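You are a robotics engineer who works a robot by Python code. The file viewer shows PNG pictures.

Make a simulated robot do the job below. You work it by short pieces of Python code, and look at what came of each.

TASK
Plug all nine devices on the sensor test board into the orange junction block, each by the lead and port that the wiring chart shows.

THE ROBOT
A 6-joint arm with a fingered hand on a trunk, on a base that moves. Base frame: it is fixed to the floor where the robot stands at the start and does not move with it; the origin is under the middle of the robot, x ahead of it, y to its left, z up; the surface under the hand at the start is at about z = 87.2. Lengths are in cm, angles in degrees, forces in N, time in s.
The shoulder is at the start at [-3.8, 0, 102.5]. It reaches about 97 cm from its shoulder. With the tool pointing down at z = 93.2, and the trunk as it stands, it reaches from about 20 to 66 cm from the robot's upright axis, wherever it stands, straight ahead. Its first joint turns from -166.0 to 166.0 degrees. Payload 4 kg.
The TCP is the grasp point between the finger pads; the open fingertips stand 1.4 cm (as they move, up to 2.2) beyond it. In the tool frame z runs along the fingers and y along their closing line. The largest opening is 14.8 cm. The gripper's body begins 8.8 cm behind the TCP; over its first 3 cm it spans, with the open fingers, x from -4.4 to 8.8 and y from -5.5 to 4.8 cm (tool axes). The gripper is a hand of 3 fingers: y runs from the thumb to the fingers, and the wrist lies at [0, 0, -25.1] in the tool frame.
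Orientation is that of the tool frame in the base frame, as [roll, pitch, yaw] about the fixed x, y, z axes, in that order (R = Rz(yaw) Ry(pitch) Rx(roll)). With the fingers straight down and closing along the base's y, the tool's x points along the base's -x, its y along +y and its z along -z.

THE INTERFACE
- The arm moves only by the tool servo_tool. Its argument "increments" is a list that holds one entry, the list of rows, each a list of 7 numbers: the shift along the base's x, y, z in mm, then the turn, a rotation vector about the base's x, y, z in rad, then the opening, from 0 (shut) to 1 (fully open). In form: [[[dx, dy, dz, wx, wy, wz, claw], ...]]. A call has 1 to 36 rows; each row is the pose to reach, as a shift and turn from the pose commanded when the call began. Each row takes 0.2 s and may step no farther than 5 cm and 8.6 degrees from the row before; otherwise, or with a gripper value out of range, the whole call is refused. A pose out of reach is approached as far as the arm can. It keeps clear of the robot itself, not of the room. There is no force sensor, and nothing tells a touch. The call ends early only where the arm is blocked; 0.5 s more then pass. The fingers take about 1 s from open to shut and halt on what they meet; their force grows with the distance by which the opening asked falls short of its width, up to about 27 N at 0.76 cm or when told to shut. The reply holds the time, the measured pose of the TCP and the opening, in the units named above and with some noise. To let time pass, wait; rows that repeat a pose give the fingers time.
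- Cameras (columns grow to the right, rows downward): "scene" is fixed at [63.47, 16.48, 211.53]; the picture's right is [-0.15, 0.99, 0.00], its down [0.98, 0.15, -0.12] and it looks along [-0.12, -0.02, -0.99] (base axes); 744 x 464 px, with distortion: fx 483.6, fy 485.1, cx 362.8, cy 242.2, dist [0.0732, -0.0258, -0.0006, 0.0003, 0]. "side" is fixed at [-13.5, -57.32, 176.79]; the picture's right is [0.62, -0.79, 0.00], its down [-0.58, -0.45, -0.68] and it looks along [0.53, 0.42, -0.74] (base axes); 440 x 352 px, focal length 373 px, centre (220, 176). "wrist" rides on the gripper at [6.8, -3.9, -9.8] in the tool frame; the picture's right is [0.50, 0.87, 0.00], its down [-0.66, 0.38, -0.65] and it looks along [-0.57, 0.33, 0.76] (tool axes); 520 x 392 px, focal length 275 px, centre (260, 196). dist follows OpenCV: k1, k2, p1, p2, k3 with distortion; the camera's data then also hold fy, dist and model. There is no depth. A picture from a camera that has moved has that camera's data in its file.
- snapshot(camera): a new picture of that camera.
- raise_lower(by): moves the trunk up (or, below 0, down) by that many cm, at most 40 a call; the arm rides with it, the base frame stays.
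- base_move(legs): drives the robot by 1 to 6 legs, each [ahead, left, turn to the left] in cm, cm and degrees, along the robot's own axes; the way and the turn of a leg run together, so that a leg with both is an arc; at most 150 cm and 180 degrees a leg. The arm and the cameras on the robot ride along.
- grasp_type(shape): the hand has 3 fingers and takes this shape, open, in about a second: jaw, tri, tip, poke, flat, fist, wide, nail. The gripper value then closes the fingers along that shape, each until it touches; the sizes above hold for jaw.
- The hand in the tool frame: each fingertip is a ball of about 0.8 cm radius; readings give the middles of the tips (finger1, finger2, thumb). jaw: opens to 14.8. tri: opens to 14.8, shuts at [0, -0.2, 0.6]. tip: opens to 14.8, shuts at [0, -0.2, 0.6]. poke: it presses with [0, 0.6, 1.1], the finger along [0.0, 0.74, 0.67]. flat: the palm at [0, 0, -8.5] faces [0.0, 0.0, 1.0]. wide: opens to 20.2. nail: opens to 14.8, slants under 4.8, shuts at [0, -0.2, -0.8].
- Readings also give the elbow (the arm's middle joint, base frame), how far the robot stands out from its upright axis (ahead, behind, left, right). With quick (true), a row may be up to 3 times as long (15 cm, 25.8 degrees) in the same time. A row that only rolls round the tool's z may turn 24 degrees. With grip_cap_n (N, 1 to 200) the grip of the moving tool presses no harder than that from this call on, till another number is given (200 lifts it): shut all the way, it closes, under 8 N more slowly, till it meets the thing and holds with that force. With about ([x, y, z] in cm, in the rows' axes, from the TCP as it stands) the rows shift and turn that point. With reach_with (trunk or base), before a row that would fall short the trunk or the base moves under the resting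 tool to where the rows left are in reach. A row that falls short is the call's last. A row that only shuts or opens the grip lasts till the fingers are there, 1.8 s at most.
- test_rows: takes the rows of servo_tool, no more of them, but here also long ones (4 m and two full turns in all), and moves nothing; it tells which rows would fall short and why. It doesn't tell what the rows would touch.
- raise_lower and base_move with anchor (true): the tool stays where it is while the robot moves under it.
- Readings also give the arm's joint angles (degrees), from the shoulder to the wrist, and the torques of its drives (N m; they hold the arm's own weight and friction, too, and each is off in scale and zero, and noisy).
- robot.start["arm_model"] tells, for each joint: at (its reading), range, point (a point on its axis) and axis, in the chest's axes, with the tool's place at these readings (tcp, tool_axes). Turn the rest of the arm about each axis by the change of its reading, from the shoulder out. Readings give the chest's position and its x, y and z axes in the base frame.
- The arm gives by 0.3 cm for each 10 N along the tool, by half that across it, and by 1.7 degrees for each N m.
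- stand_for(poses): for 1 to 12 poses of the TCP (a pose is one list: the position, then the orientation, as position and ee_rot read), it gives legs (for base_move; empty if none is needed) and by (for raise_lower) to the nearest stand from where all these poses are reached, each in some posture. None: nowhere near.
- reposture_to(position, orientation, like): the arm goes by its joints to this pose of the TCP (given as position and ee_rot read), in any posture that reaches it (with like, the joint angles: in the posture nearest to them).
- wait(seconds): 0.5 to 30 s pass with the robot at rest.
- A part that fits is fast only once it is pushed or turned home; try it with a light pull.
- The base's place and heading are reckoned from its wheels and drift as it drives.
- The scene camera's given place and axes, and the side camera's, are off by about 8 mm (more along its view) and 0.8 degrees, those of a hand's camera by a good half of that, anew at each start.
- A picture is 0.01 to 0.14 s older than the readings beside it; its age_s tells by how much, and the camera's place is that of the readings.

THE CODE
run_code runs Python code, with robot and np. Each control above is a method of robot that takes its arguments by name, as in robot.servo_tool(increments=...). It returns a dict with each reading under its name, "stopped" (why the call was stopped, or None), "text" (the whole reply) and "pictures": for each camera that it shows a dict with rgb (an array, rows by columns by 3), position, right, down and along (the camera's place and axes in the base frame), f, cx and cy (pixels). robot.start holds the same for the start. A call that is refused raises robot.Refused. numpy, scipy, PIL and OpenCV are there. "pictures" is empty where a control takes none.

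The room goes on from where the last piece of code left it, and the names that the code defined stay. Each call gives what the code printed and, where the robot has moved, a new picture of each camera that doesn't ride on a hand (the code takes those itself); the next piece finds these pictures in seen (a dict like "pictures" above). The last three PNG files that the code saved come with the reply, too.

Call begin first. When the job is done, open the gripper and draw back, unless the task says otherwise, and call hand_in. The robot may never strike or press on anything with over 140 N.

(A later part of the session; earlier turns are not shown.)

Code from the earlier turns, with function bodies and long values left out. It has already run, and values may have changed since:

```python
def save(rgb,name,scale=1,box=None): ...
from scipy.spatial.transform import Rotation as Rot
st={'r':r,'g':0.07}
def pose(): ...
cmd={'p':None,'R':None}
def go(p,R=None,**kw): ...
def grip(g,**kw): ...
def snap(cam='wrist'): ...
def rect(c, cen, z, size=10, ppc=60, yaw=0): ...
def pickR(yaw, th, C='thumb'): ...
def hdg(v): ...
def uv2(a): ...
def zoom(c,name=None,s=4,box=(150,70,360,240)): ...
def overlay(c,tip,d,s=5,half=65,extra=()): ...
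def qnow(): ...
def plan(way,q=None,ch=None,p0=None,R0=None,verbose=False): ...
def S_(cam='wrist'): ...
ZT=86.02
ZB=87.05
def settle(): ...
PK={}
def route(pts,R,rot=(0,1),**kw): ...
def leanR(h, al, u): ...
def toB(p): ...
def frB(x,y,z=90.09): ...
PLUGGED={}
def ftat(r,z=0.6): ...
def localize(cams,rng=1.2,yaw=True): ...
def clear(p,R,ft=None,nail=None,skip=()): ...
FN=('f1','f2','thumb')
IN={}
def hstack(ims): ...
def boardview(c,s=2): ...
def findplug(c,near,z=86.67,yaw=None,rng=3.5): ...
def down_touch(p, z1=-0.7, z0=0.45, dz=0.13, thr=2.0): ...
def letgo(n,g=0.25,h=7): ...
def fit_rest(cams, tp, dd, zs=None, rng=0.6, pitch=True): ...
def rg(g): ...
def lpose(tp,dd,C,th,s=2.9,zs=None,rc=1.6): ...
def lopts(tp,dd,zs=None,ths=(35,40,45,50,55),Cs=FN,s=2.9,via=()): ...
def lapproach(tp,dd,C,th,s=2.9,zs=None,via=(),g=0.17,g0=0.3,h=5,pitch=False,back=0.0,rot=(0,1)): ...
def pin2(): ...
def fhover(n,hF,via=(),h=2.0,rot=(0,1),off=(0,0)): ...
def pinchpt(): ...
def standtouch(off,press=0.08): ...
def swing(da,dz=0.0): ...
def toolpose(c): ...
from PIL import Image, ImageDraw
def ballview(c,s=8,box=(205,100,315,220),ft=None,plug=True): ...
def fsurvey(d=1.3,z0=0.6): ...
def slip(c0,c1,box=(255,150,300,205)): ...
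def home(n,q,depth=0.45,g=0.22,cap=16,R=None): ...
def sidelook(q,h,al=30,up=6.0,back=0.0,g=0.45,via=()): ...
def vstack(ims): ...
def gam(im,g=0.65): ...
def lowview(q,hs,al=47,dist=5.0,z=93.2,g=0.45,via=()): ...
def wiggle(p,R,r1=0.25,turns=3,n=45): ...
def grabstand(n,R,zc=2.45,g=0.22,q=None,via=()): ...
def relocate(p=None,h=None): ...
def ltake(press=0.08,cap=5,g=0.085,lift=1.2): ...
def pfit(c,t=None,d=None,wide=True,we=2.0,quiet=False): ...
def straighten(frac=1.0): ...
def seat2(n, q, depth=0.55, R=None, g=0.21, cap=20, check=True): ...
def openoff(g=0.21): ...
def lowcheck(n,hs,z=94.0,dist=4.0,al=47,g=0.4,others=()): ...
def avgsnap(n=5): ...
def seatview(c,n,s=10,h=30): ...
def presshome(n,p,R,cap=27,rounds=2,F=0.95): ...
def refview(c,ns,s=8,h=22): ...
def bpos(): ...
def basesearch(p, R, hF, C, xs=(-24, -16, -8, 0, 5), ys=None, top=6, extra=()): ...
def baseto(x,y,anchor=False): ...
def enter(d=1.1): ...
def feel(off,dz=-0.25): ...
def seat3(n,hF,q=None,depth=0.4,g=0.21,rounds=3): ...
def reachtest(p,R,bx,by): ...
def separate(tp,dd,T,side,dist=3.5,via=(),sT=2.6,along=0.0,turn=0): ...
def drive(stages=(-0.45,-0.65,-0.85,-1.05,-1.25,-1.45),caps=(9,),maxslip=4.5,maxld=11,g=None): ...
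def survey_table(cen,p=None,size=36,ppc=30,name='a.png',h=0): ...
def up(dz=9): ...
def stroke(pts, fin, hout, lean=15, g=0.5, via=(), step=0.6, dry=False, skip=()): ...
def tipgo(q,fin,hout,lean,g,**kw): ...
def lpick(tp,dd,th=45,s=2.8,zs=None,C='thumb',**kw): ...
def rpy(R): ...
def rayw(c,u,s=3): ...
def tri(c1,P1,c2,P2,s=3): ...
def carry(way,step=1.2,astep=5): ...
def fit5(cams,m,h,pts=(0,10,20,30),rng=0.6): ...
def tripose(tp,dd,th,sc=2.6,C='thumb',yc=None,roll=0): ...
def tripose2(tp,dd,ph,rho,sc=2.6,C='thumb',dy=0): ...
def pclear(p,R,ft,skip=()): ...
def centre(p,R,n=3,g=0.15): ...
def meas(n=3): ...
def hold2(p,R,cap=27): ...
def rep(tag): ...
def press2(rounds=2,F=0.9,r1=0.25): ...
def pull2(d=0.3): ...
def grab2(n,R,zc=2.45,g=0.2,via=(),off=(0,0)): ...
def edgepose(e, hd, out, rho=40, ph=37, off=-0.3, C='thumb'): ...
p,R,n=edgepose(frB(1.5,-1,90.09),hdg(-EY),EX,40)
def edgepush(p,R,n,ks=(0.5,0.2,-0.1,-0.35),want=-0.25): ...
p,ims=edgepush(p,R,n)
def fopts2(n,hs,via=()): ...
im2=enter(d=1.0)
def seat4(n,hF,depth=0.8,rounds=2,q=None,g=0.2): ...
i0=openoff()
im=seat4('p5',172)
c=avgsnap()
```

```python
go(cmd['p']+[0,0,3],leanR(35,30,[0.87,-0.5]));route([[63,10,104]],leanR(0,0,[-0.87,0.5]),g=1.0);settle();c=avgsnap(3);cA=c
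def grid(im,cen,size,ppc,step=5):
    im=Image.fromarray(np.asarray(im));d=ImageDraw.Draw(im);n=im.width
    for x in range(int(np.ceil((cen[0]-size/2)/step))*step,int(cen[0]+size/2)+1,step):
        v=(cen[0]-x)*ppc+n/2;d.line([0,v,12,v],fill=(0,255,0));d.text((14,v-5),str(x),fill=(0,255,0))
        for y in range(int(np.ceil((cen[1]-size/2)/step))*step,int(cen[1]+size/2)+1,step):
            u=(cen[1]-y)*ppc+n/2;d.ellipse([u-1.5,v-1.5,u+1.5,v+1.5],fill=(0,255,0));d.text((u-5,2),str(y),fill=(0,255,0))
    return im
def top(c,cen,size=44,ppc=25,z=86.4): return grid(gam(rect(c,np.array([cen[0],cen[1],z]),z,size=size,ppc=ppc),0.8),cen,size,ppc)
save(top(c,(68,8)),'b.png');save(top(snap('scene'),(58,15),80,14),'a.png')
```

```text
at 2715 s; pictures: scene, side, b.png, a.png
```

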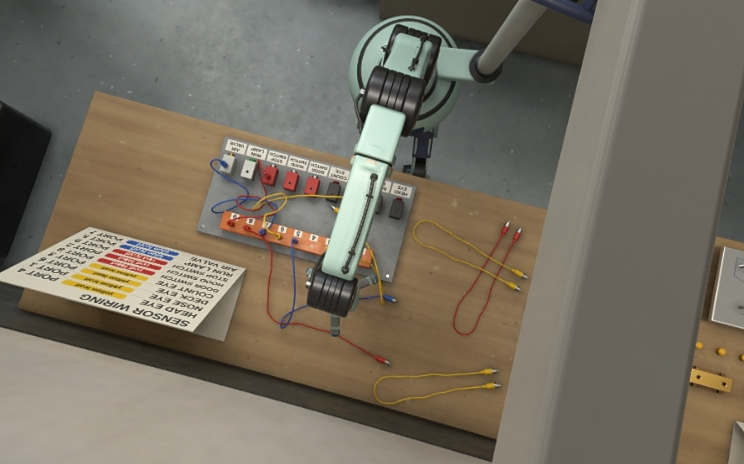

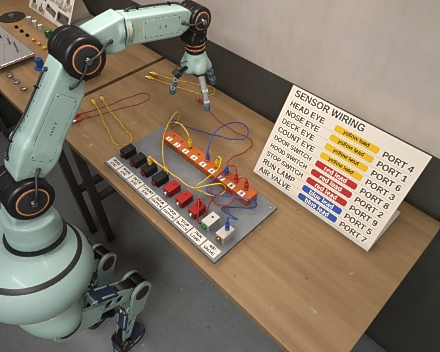

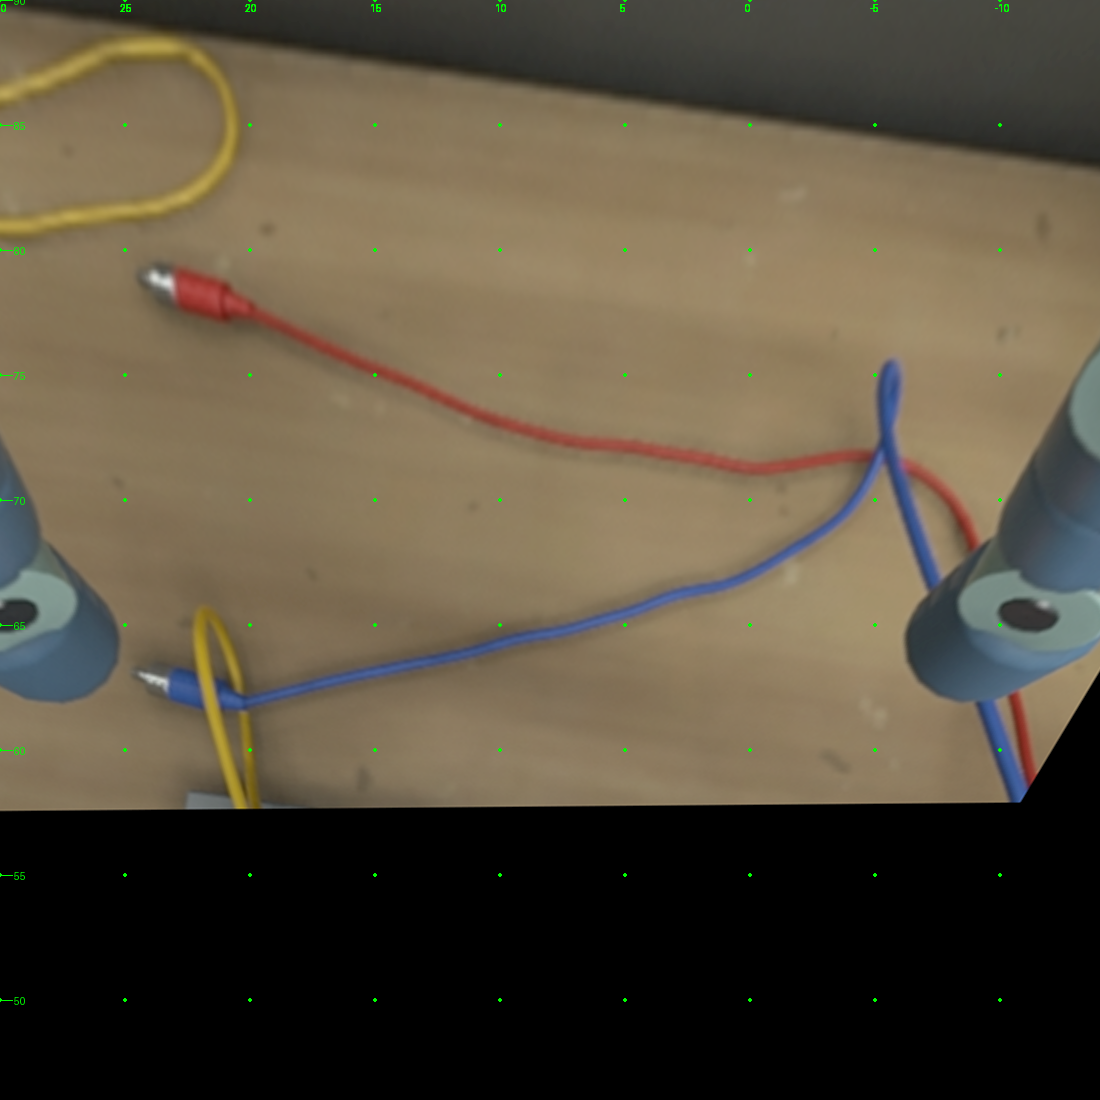

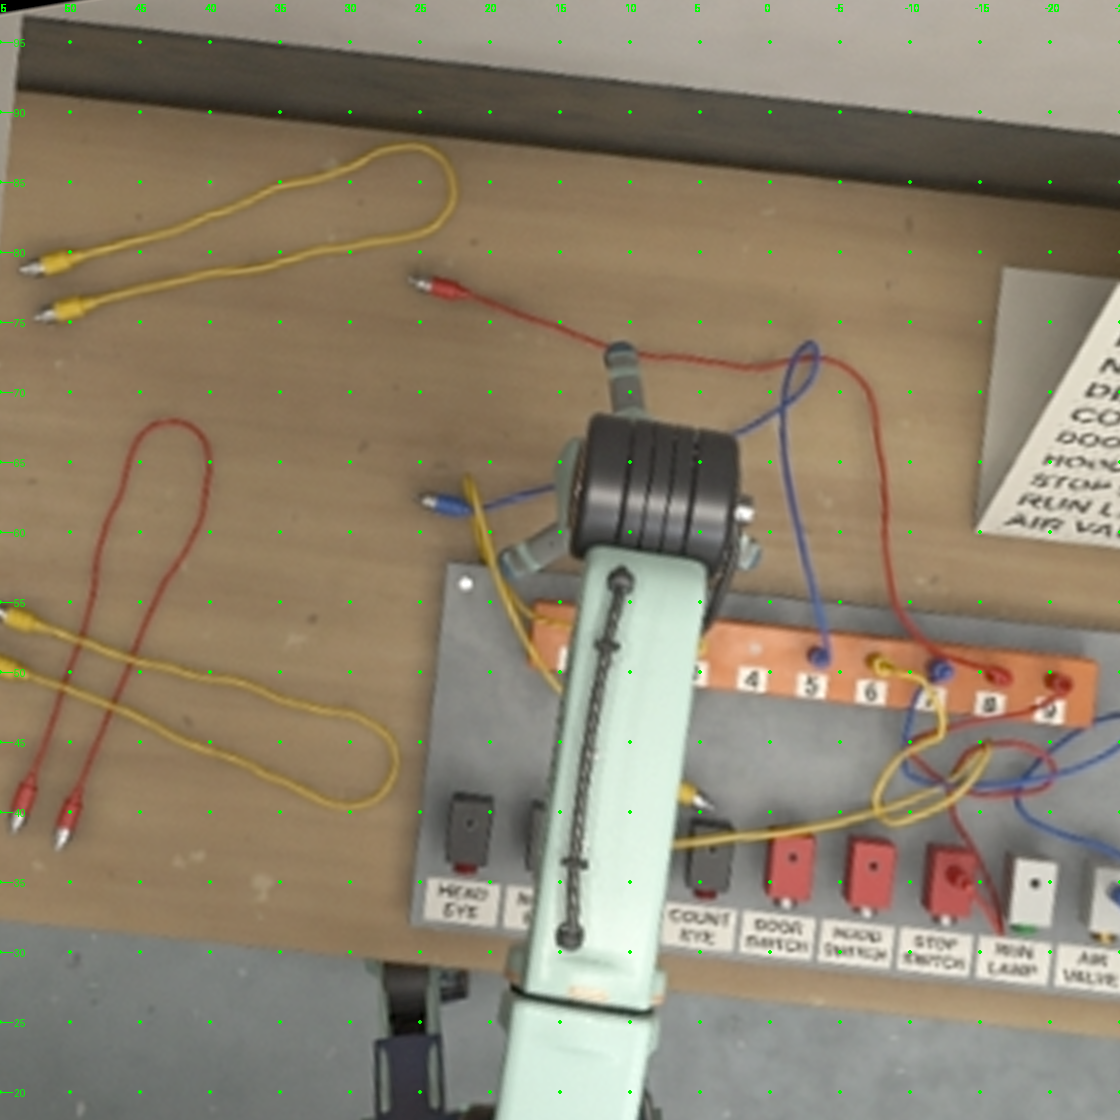

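```python
R=pickR(45,0);zt=ZT+0.8+0.6+0.05
route([[67,13.5,91]],R,g=0.03,grip_cap_n=5);print(st['r']['fingertips']);go([67,13.5,zt+0.3],R,step=0.8,hold=1);zc=down_touch(np.array([67,13.5,zt]),z0=0.25,z1=-0.4,thr=1.5);print(zc);zt+=(zc or 0)+0.06
ims=[]
for q in ([63,11],[60.5,6.5],[59.5,1.5]):
    go([*q,zt],R,step=0.8,hold=1);ims.append(S_()['rgb'])
go(cmd['p']+[0.5,0.5,0.1],step=0.4);go(cmd['p']+[0,0,3],step=1);route([[60,8,102]],leanR(0,0,[-0.87,0.5]),g=1.0);settle();c=avgsnap(3)
save(hstack(ims),'a.png');save(top(c,(68,8)),'b.png')
```

```text
[[0.77, 0.54, 0.58], [-0.91, 0.5, 0.63], [-0.05, -0.94, 0.67]]
touch 0.12:-0.3 -0.01:0.8 -0.14:4.4 pose z 0.06
0.12609999999999988
at 2742 s; pictures: scene, side, a.png, b.png
```

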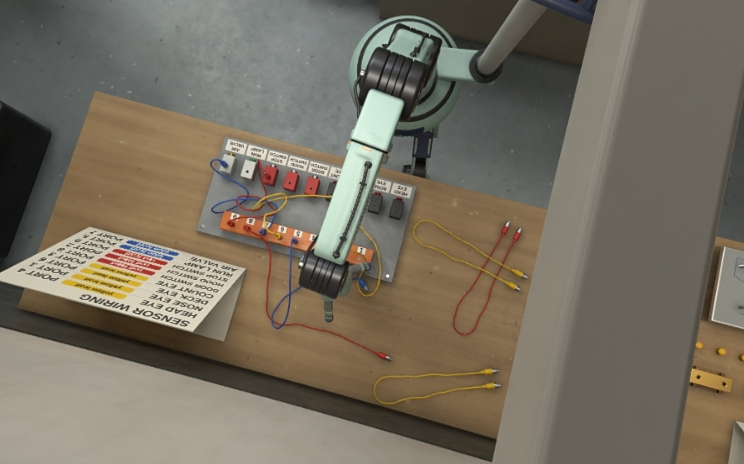

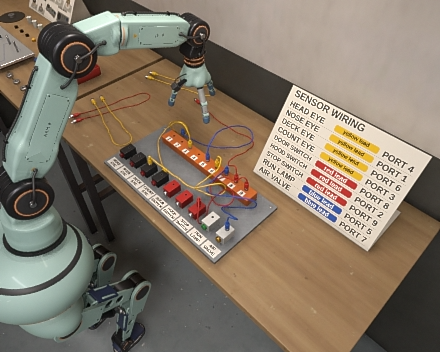

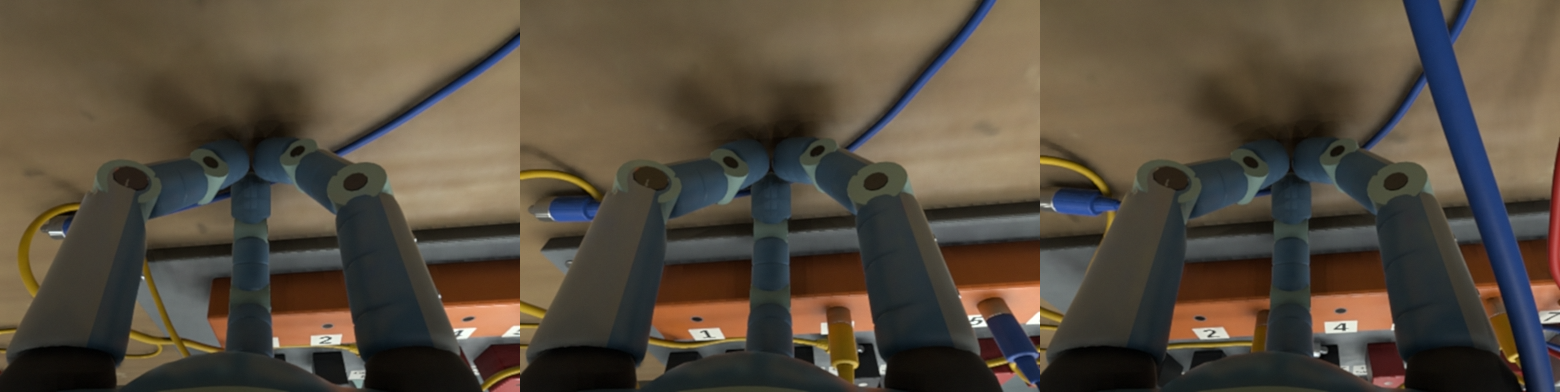

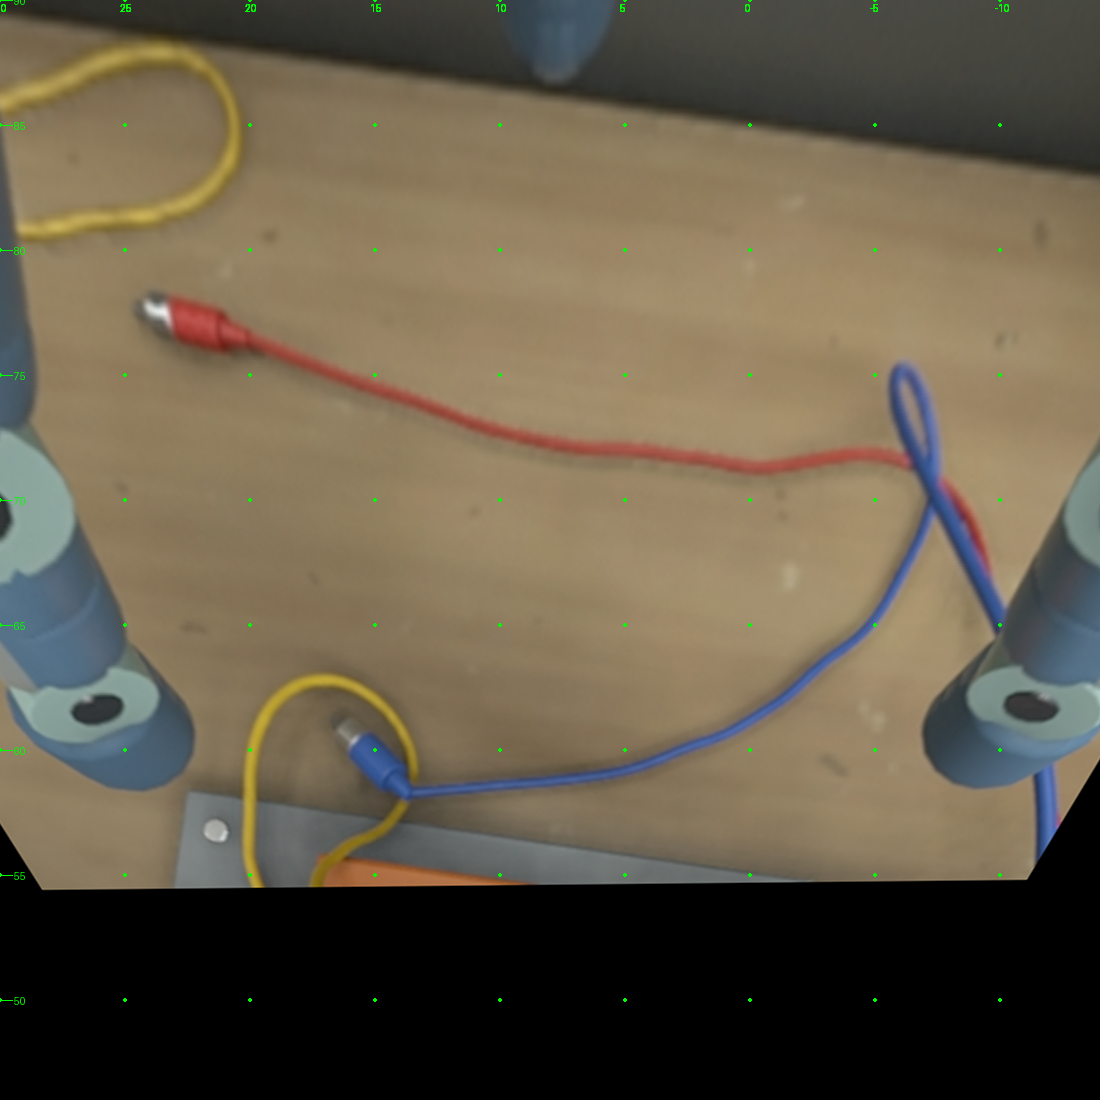

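```python
route([[60,15,94.5]],pickR(48,0),g=0.6);settle();c1=avgsnap(3);print(qnow())
route([[60,15,94.5]],pickR(160,0),g=0.6);settle();c2=avgsnap(3);localize([c1,c2],0.7)
tp,dd=fit5([c1,c2],[59.7,14.8,86.67],48,pts=(5,15,25),rng=0.9);print(toB(tp-2.8*dd))
save(vstack([hstack([overlay(k,tp,dd,s=4,half=90) for k in (c1,c2)])]),'b.png')
for ph in (35,42,48):
    print(ph,[(rho,)+clear(*tripose2(tp,dd,ph,rho),ftat(rg(0.17)))[:2] for rho in (-10,0,10,20)])
```

```text
[  5.4  21.2  85.7   1.3  62.4 125.8]
board shift [-0.19 -0.03] yaw -0.47 n 3 res med 0.05 max 0.13
fit5 [61.37 16.5  86.25] hdg 44.2 pitch 8.4 sc 0.70 mid z 86.65
[ 5.66 19.24 86.66]
35 [(-10, -1.92, 'block'), (0, -2.26, 'block'), (10, -2.45, 'block'), (20, -2.22, 'plug p3')]
42 [(-10, -2.16, 'block'), (0, -2.51, 'block'), (10, -1.88, 'block'), (20, -1.56, 'block')]
48 [(-10, -2.38, 'block'), (0, -1.95, 'block'), (10, -1.61, 'block'), (20, -1.22, 'block')]
at 2756 s; pictures: scene, side, b.png
```

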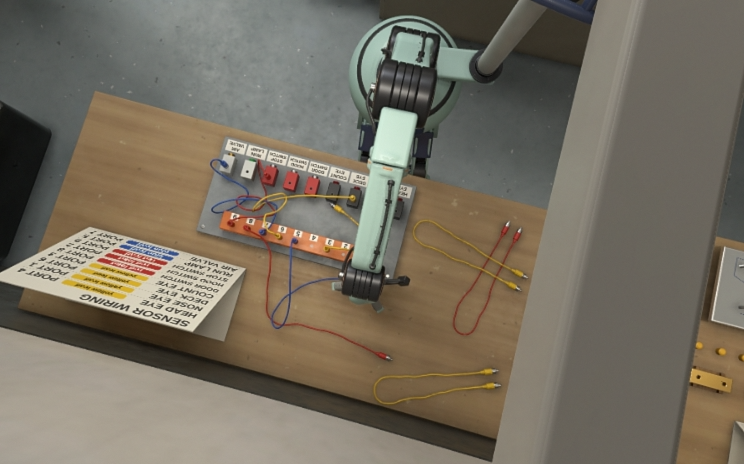

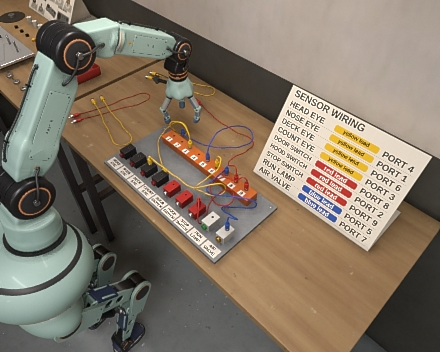

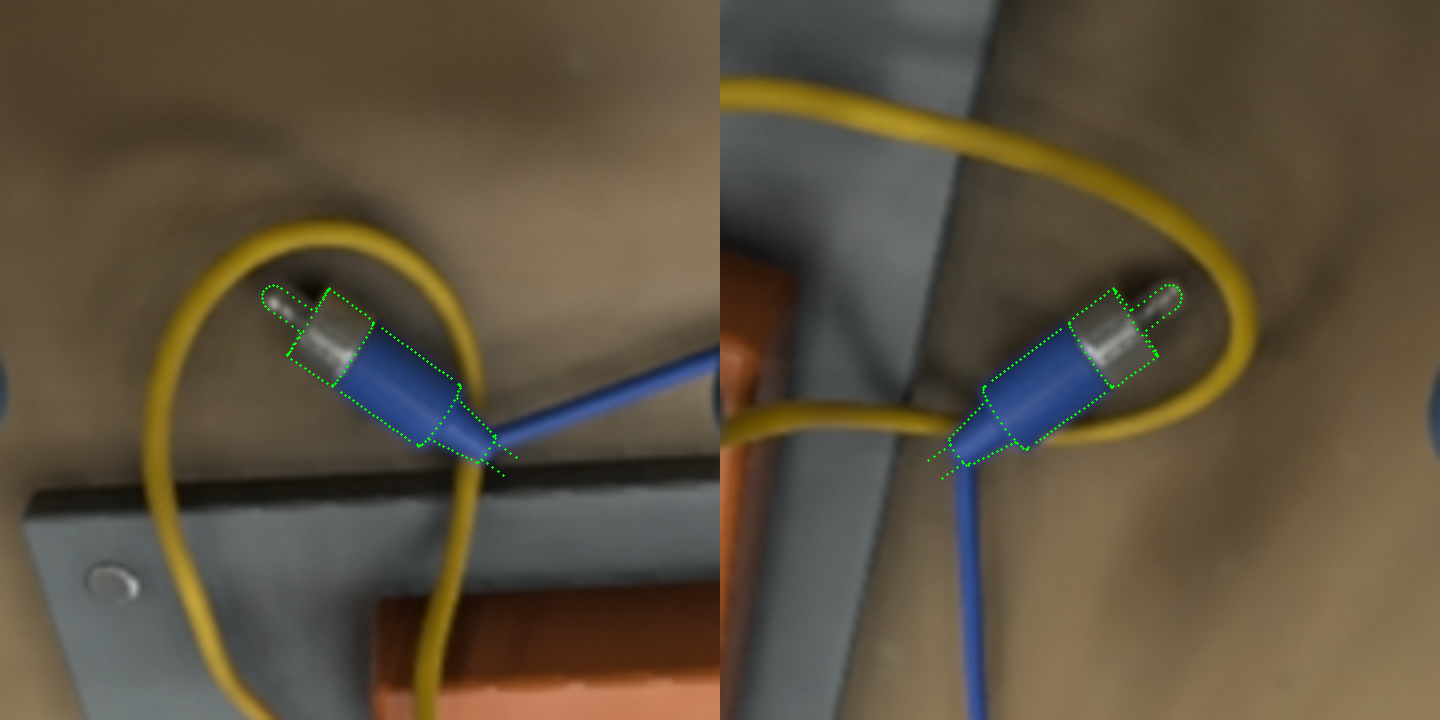

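```python
def hook(pts,hF=45,zt=None,h=3.5,step=0.8):
    R=pickR(hF,0);zt=ZT+1.45 if zt is None else zt;q0=np.array([*pts[0],zt]);print([clear(np.array([*q,zt]),R,ftat(0.95),skip=('table',))[:2] for q in pts])
    route([np.r_[cmd['p'][:2],max(cmd['p'][2],95)],q0+[0,0,6]],R,g=0.03,grip_cap_n=5);go(q0+[0,0,0.3],R,step=1.0,hold=1);zc=down_touch(q0,z0=0.25,z1=-0.4,thr=1.5);zt+=(zc or 0)+0.06;ims=[]
    for q in pts[1:]: go([*q,zt],R,step=step,hold=1);ims.append(S_()['rgb'])
    v=np.array(pts[-2],float)-pts[-1];v*=0.7/np.linalg.norm(v);go(cmd['p']+[*v,0.1],step=0.4);go(cmd['p']+[0,0,h],step=1);return hstack(ims)
im=hook([(57.8,2.0),(62,2),(66,0.5),(68.5,-1.5)],hF=172)
route([[60,8,102]],leanR(0,0,[-0.87,0.5]),g=1.0);settle();c=avgsnap(3)
save(im,'a.png');save(top(c,(68,8)),'b.png')
```

```text
[(-0.16, 'block'), (3.29, 'block'), (6.74, 'board'), (9.14, 'board')]
touch 0.12:1.8 pose z -0.07
at 2772 s; pictures: scene, side, a.png, b.png
```

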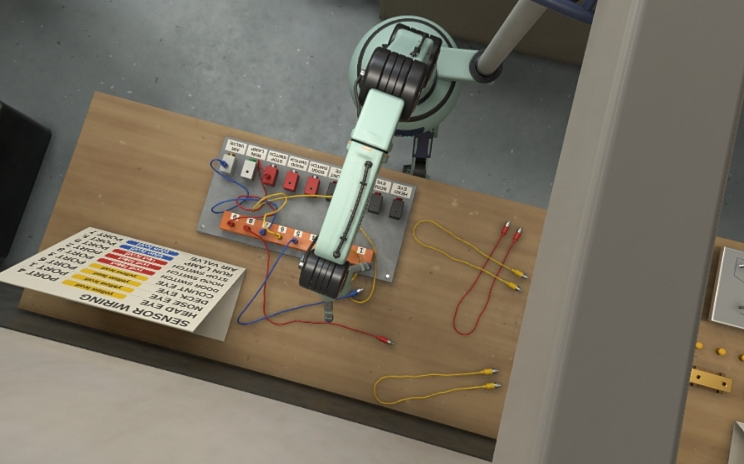

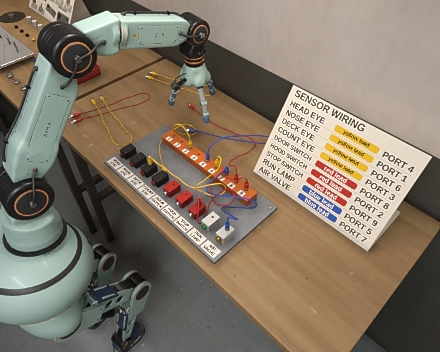

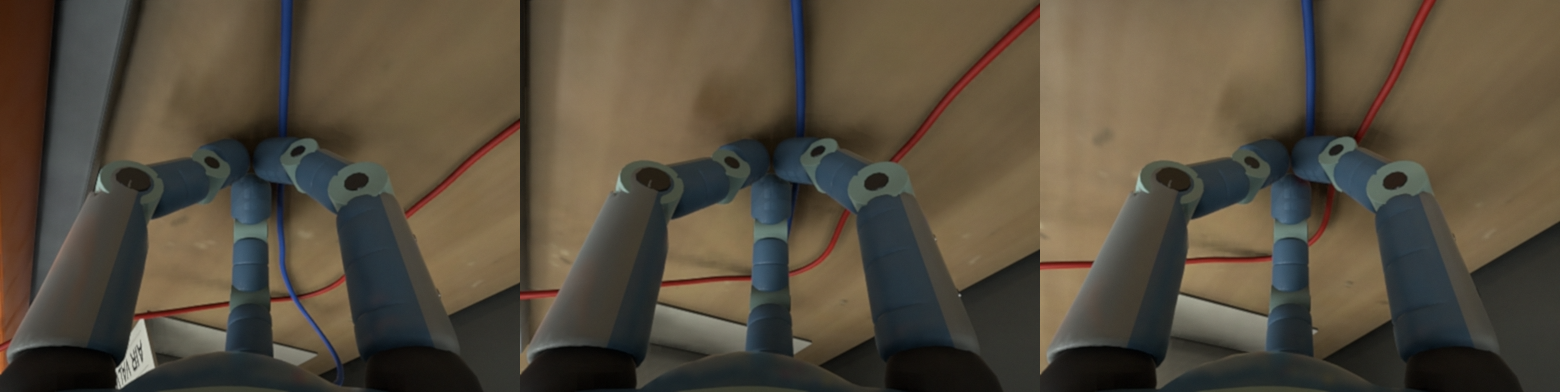

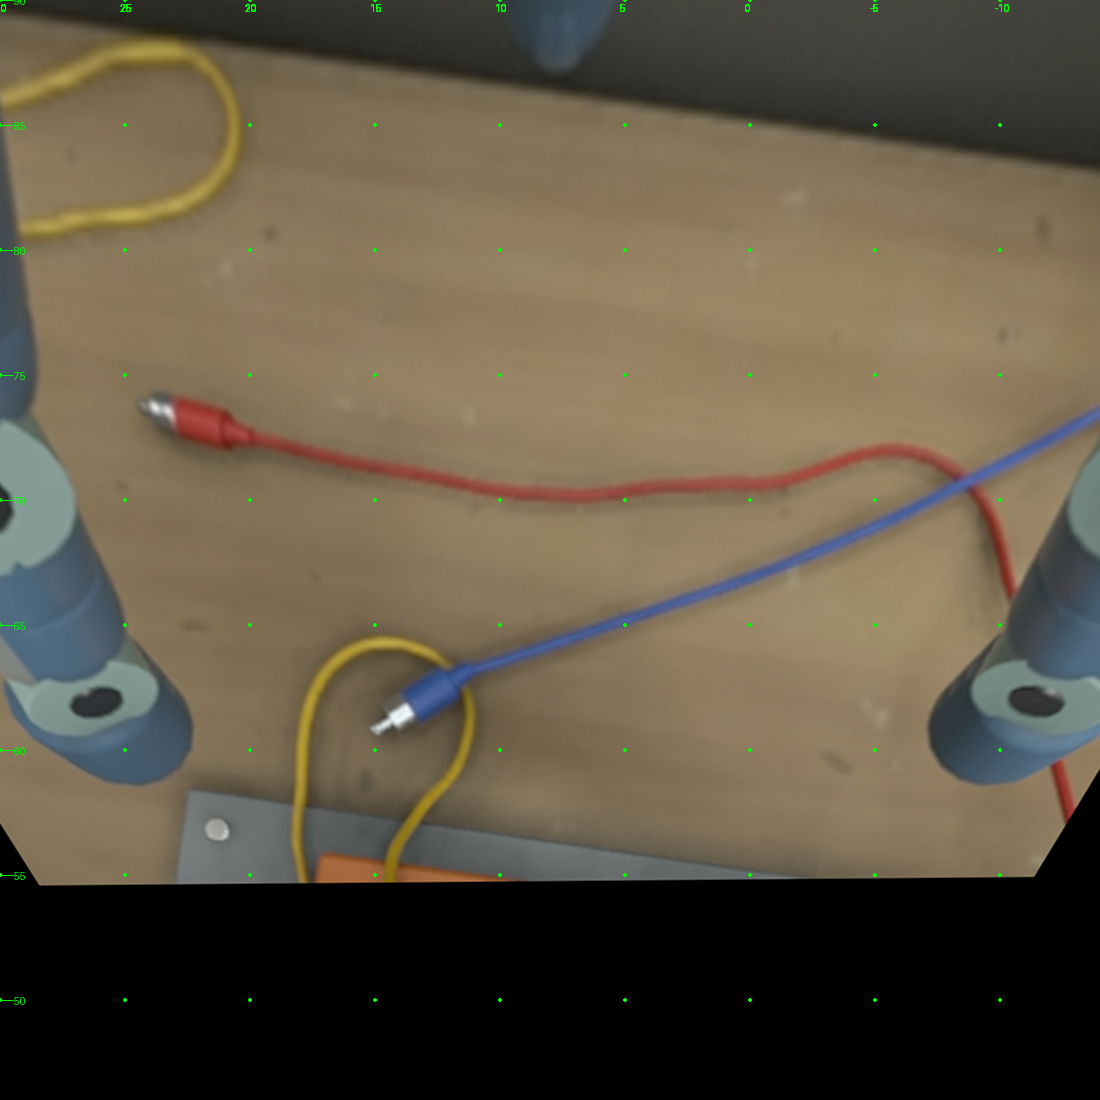

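```python
tp,dd=findplug(c,(62,13),yaw=120);p,R=lpose(tp,dd,'thumb',44,2.7);print(clear(p+[0,0,0.3],R,ftat(rg(0.18)),False,skip=('table',)))
o=basesearch(p,R,hdg(dd),'thumb',top=5,xs=(3,5,6.3),ys=np.arange(-10,30,4))
def cornerpose(e,hd,ph=37,off=-0.3,back=0.2,C='thumb',ft=None):
    R=pickR(hd,90-ph,C);ft=np.array(st['r']['fingertips']) if ft is None else ft;m=np.mean([ft[i] for i in range(3) if FN[i]!=C],0)
    return e+back*uv2(hd)+[0,0,0.65+off]-R@m,R,np.array([0,0,1.])
for h in (217,228):
    p,R,n=cornerpose(frB(3.4,26.1,ZB),h,ft=ftat(1.4));print(p,clear(p,R,ftat(1.4)));o=basesearch(p,R,h,'thumb',top=3,xs=(3,5,6.3),ys=np.arange(10,50,4))
save(top(snap('scene'),(58,0),60,18),'a.png')
```

```text
plug [60.65 15.02 86.67] 122.1 0.78
(3.13, 'board', 8)
thumb (np.float64(12.5), np.float64(6.0), np.int64(-2), 14, array([-0., 55., 45., 36., 95., 53.]))
thumb (np.float64(12.2), np.float64(5.3), np.int64(-6), 14, array([-4., 57., 40., 37., 95., 57.]))
thumb (np.float64(12.1), np.float64(6.6), np.int64(2), 14, array([ 3., 53., 48., 35., 96., 49.]))
thumb (np.float64(11.1), np.float64(7.3), np.int64(6), 12, array([ 6., 53., 49., 34., 97., 46.]))
thumb (np.float64(10.2), np.float64(4.6), np.int64(-10), 13, array([-7., 61., 32., 38., 96., 62.]))
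[58.09 21.61 88.32] (-0.02, 'board', 0)
thumb (np.float64(10.8), np.float64(13.9), np.int64(46), 13, array([ 11.,  49.,  63., -35.,  97., -40.]))
thumb (np.float64(9.0), np.float64(13.2), np.int64(42), 11, array([  7.,  48.,  62., -33.,  99., -38.]))
thumb (np.float64(8.6), np.float64(12.6), np.int64(46), 11, array([ 11.,  51.,  58., -35., 100., -42.]))
[58.11 21.59 88.32] (-0.19, 'board', 0)
thumb (np.float64(14.5), np.float64(12.6), np.int64(38), 17, array([  1.,  44.,  71., -37.,  94., -38.]))
thumb (np.float64(14.2), np.float64(11.9), np.int64(42), 18, array([  5.,  46.,  68., -39.,  93., -42.]))
thumb (np.float64(14.2), np.float64(13.2), np.int64(42), 19, array([  5.,  44.,  72., -39.,  91., -40.]))
at 2772 s; pictures: a.png
```

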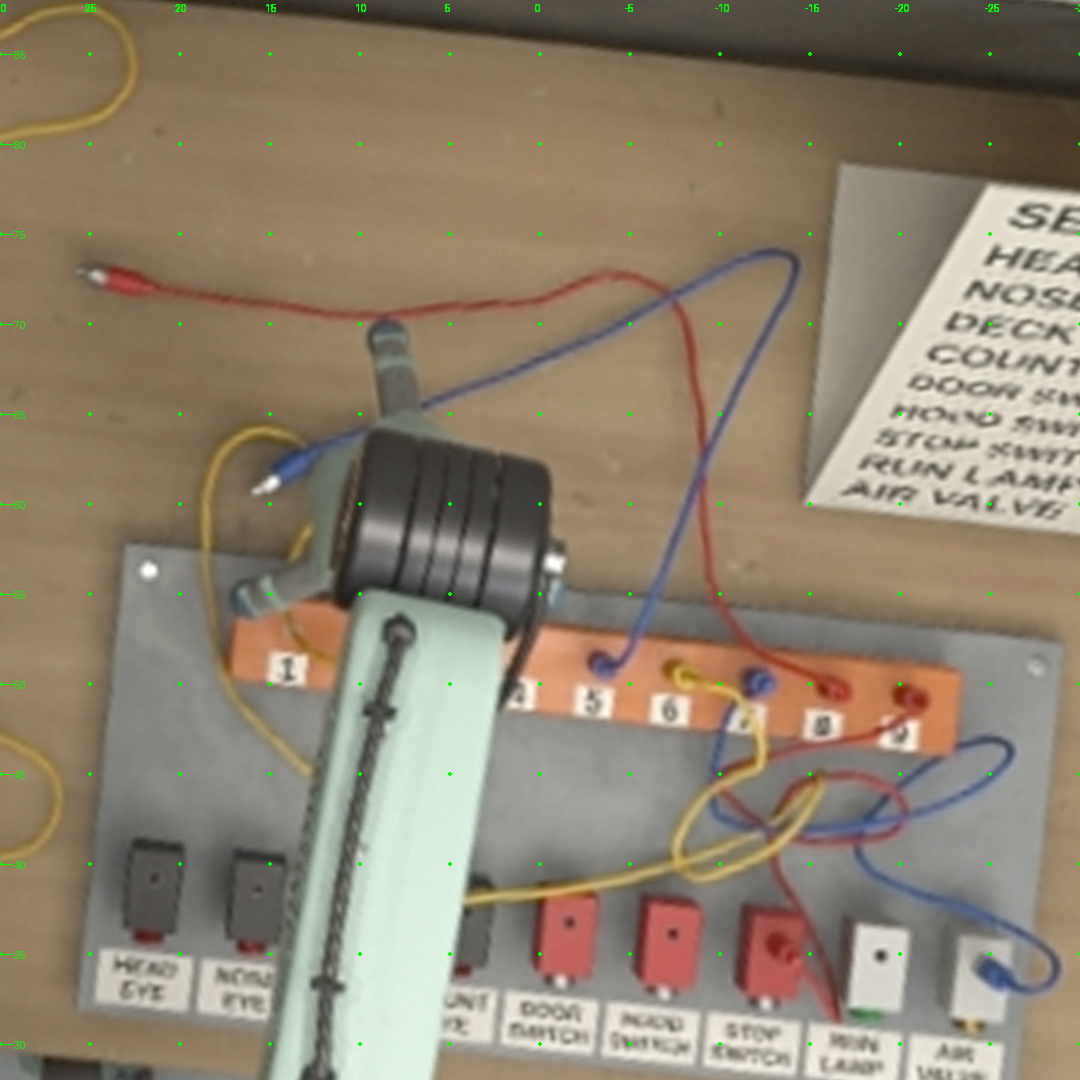

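```python
def cornerpose(e,hd,ph=37,off=-0.3,back=0.1,rho=0,C='thumb',ft=None):
    Q=Rot.from_rotvec(uv2(hd)*np.radians(rho)).as_matrix();R=Q@pickR(hd,90-ph,C);n=Q@[0,0,1.]
    ft=np.array(st['r']['fingertips']) if ft is None else ft;m=np.mean([ft[i] for i in range(3) if FN[i]!=C],0)
    return e+back*uv2(hd)+(0.65+off)*n-R@m,R,n
for h in (110,120,127,135):
    print(h,[(rho,)+clear(*cornerpose(frB(-12.8,21.3,90.09),h,rho=rho,ft=ftat(1.4))[:2],ftat(1.4)) for rho in (0,10,18,25)])
route([[58,10,102]],pickR(122,0),g=0.5);baseto(6.8,3);route([[59.5,12,99]],pickR(122,0),g=0.6);settle();c=S_();localize([c],1.2);tp,dd=findplug(c,(62,13),yaw=120)
lopts(tp,dd,ths=(44,),Cs=('thumb',),s=2.7);save(hstack([overlay(c,tp,dd,s=4,half=60),boardview(c,2)]),'b.png')
```

```text
110 [(0, -0.27, 'NOSE', 9), (10, -0.08, 'HEAD', 7), (18, 0.02, 'HEAD', 7), (25, 0.11, 'HEAD', 7)]
120 [(0, -0.27, 'NOSE', 9), (10, 0.04, 'HEAD', 7), (18, 0.11, 'HEAD', 7), (25, 0.11, 'HEAD', 0)]
127 [(0, -0.27, 'NOSE', 9), (10, 0.01, 'HEAD', 0), (18, 0.01, 'HEAD', 0), (25, -0.0, 'HEAD', 0)]
135 [(0, -0.27, 'NOSE', 9), (10, -0.13, 'HEAD', 0), (18, -0.14, 'HEAD', 0), (25, -0.14, 'HEAD', 0)]
[6.19, 2.53, -0.3] [55.91, -7.66, 101.81] None
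too few 1
plug [60.75 14.66 86.67] 122.8 0.73
thumb 44 (3.33, 'board', 7) (-0.0, 'table', 0) (1, array([ 3., 54., 47., 35., 97., 48.]), None)
at 2782 s; pictures: scene, side, b.png
```

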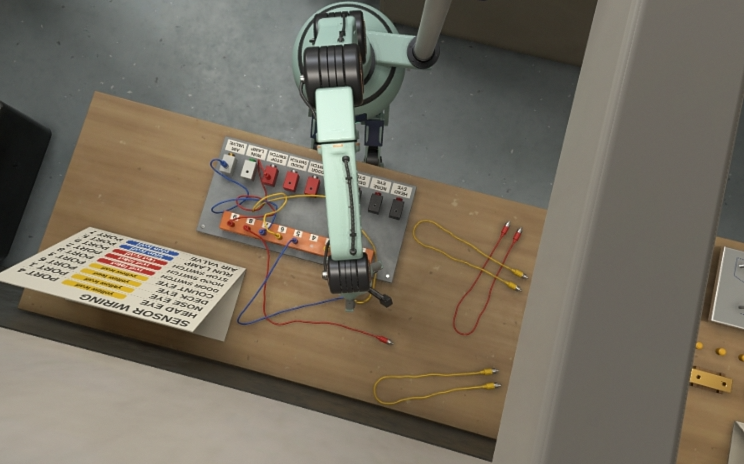

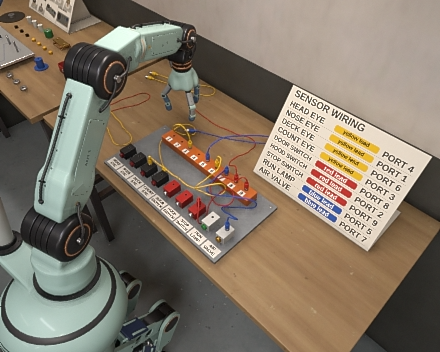

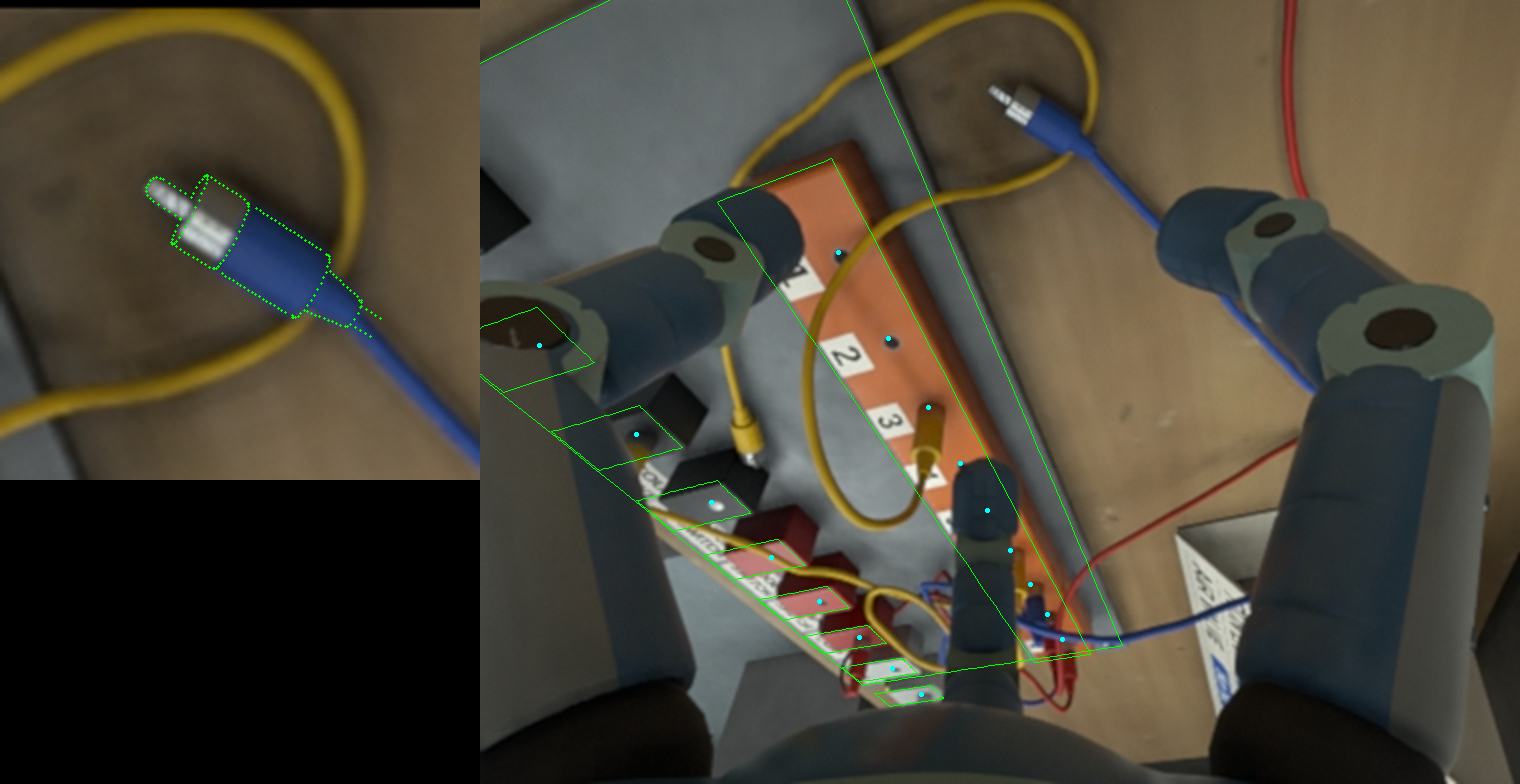

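```python
c=relocate(frB(-11,17,99),h=122);save(boardview(c,3),'a.png')
im0=lapproach(tp,dd,'thumb',44,2.0,via=[[58,14,101]]);save(hstack([im0,PK['low']['rgb']]),'b.png')
```

```text
board shift [ 0.08 -0.28] yaw 0.25 n 4 res med 0.06 max 0.13
board shift [0. 0.] yaw 0.01 n 4 res med 0.06 max 0.13
5cm [60.94 14.77 86.67] 122.8 -0.0 0.61
2.0 [60.66 14.71 86.67] 122.9 -0.0 0.62 off [-0.29 -0.06  0.  ] (2.8, 'board', 9)
0.7 [60.76 14.65 86.67] 123.8 -0.0 0.65 off [ 0.13 -0.04  0.  ] (2.98, 'board', 8)
at 2792 s; pictures: scene, side, a.png, b.png
```

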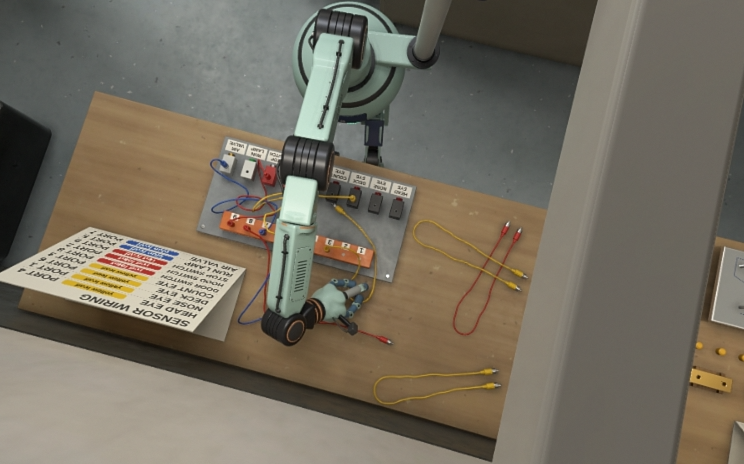

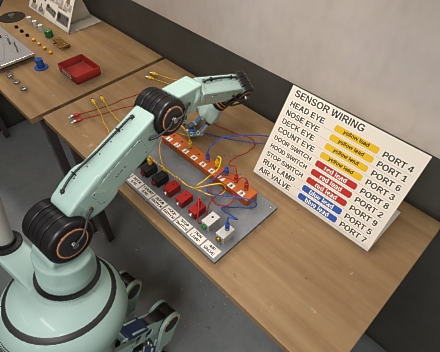

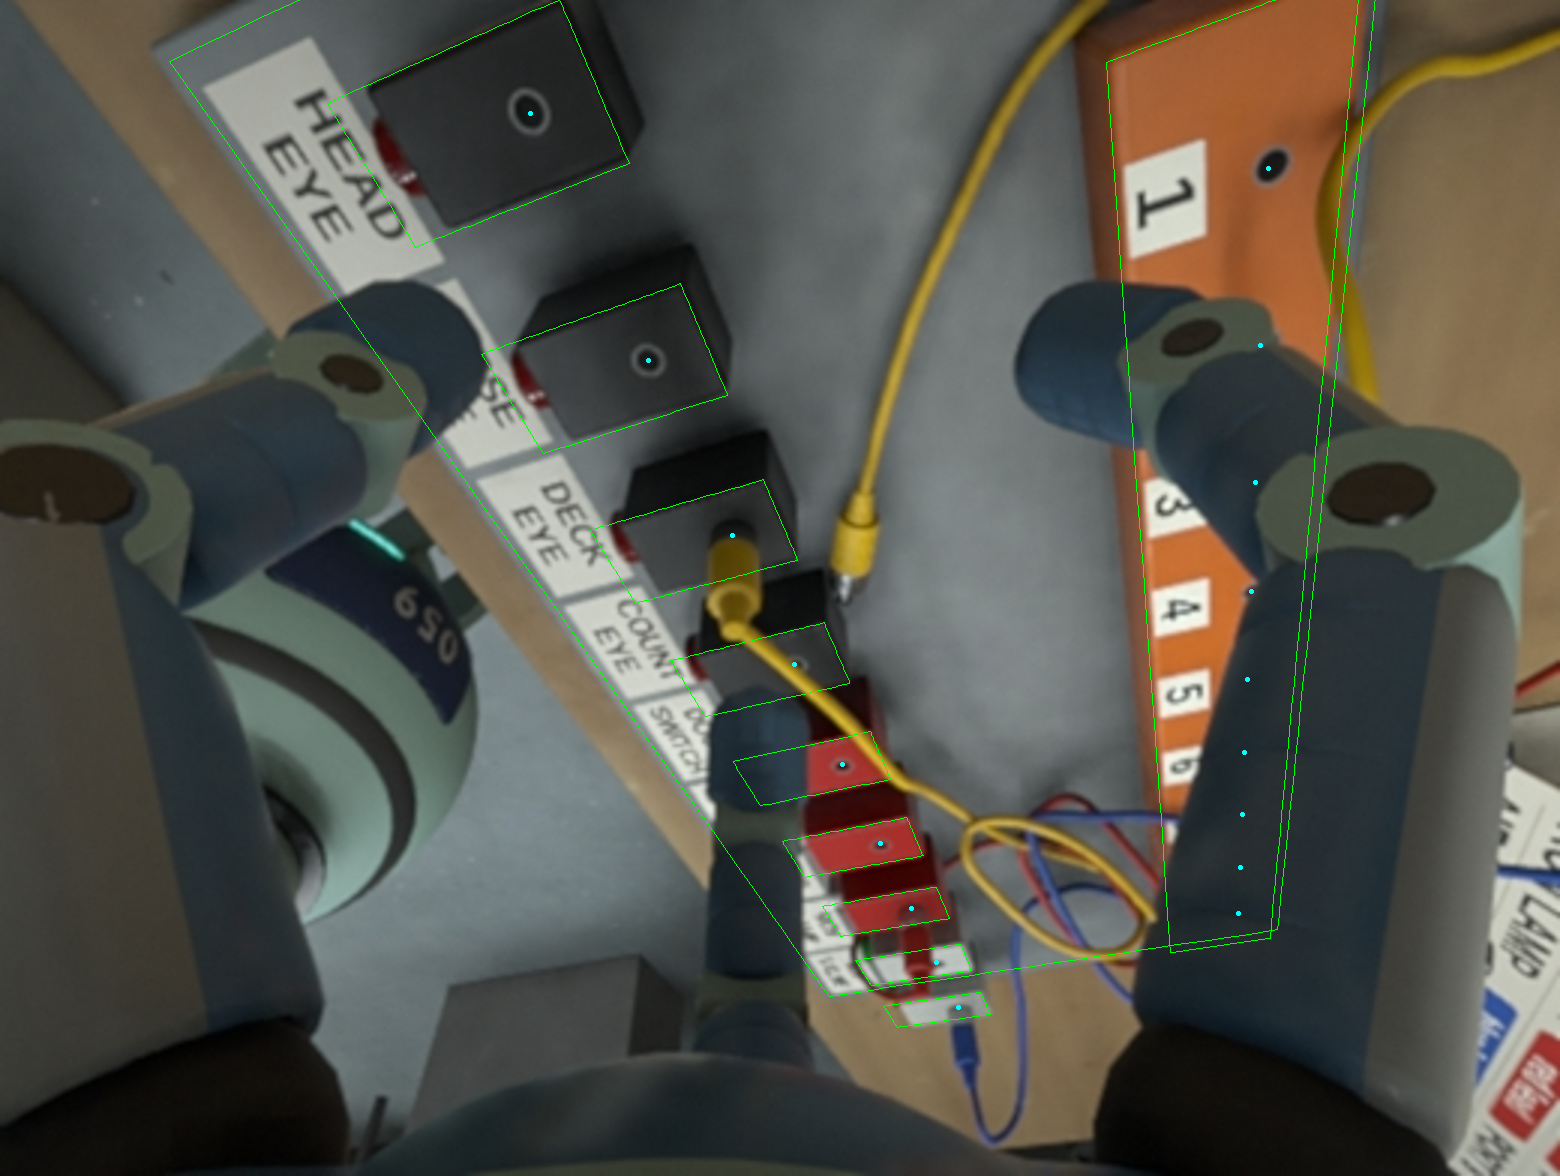

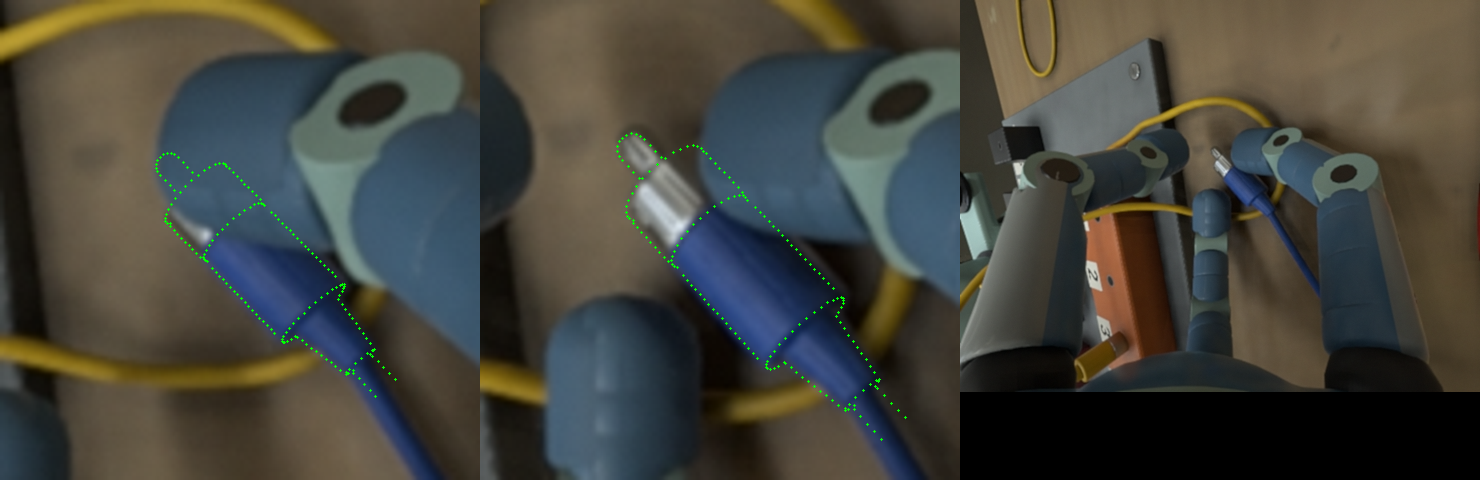

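```python
p,R,tp,dd=[PK[k] for k in ('p','R','tp','dd')]
go(p+[0,0,0.6],R,g=0.15,hold=1,step=0.25);zc=down_touch(p,z1=-0.5,z0=0.4,dz=0.12,thr=1.5);zc=zc or 0
go(p+[0,0,zc+0.05],R,step=0.2);p=p-0.75*dd;go(p+[0,0,zc+0.05],R,step=0.2,hold=1);c=S_();t2,d2,s=fit_rest([c],tp,dd,ZT,0.3,False);print(t2-tp,hdg(d2),s);i0=overlay(c,t2,d2,s=4,half=60)
p2,R2=lpose(t2,d2,'thumb',44,2.8);print(p2-p);PK.update(p=p,tp=t2,dd=d2)
go(p+[0,0,zc-0.1],R,hold=1,step=0.2);print('heights',((pose()[0]+np.array(st['r']['fingertips'])@R.T)[:,2]-ZT).round(2))
grip(0.085,grip_cap_n=5);c1=S_();i1=pfit(c1,R.T@(t2-pose()[0]),R.T@d2);go(p+[0,0,0.4],R,step=0.2);go(p+[0,0,0.9],R,step=0.4,hold=1);grip(0.035);go(p+[0,0,2.0],R,step=0.5,hold=1);c=S_();i2=pfit(c)
save(vstack([hstack([i0,i1,i2]),c['rgb']]),'b.png')
```

```text
touch 0.28:0.2 0.16:0.6 0.04:1.6 pose z 0.11
[0.1  0.09 0.  ] 123.39161790583334 0.6129808451671883
[0.11 0.04 0.  ]
heights [0.85 0.88 2.8 ]
fit [ 0.22 -1.35  2.79] s 2.89 off 0.33 skew 6 gap 2.28 F 1.44 phi 45 sc 0.53 [1.25 1.2  0.98]
fit [ 0.17 -1.51  2.88] s 2.96 off 0.53 skew 0 gap 2.41 F 1.46 phi 48 sc 0.54 [1.27 1.24 0.95]
at 2809 s; pictures: scene, side, b.png
```

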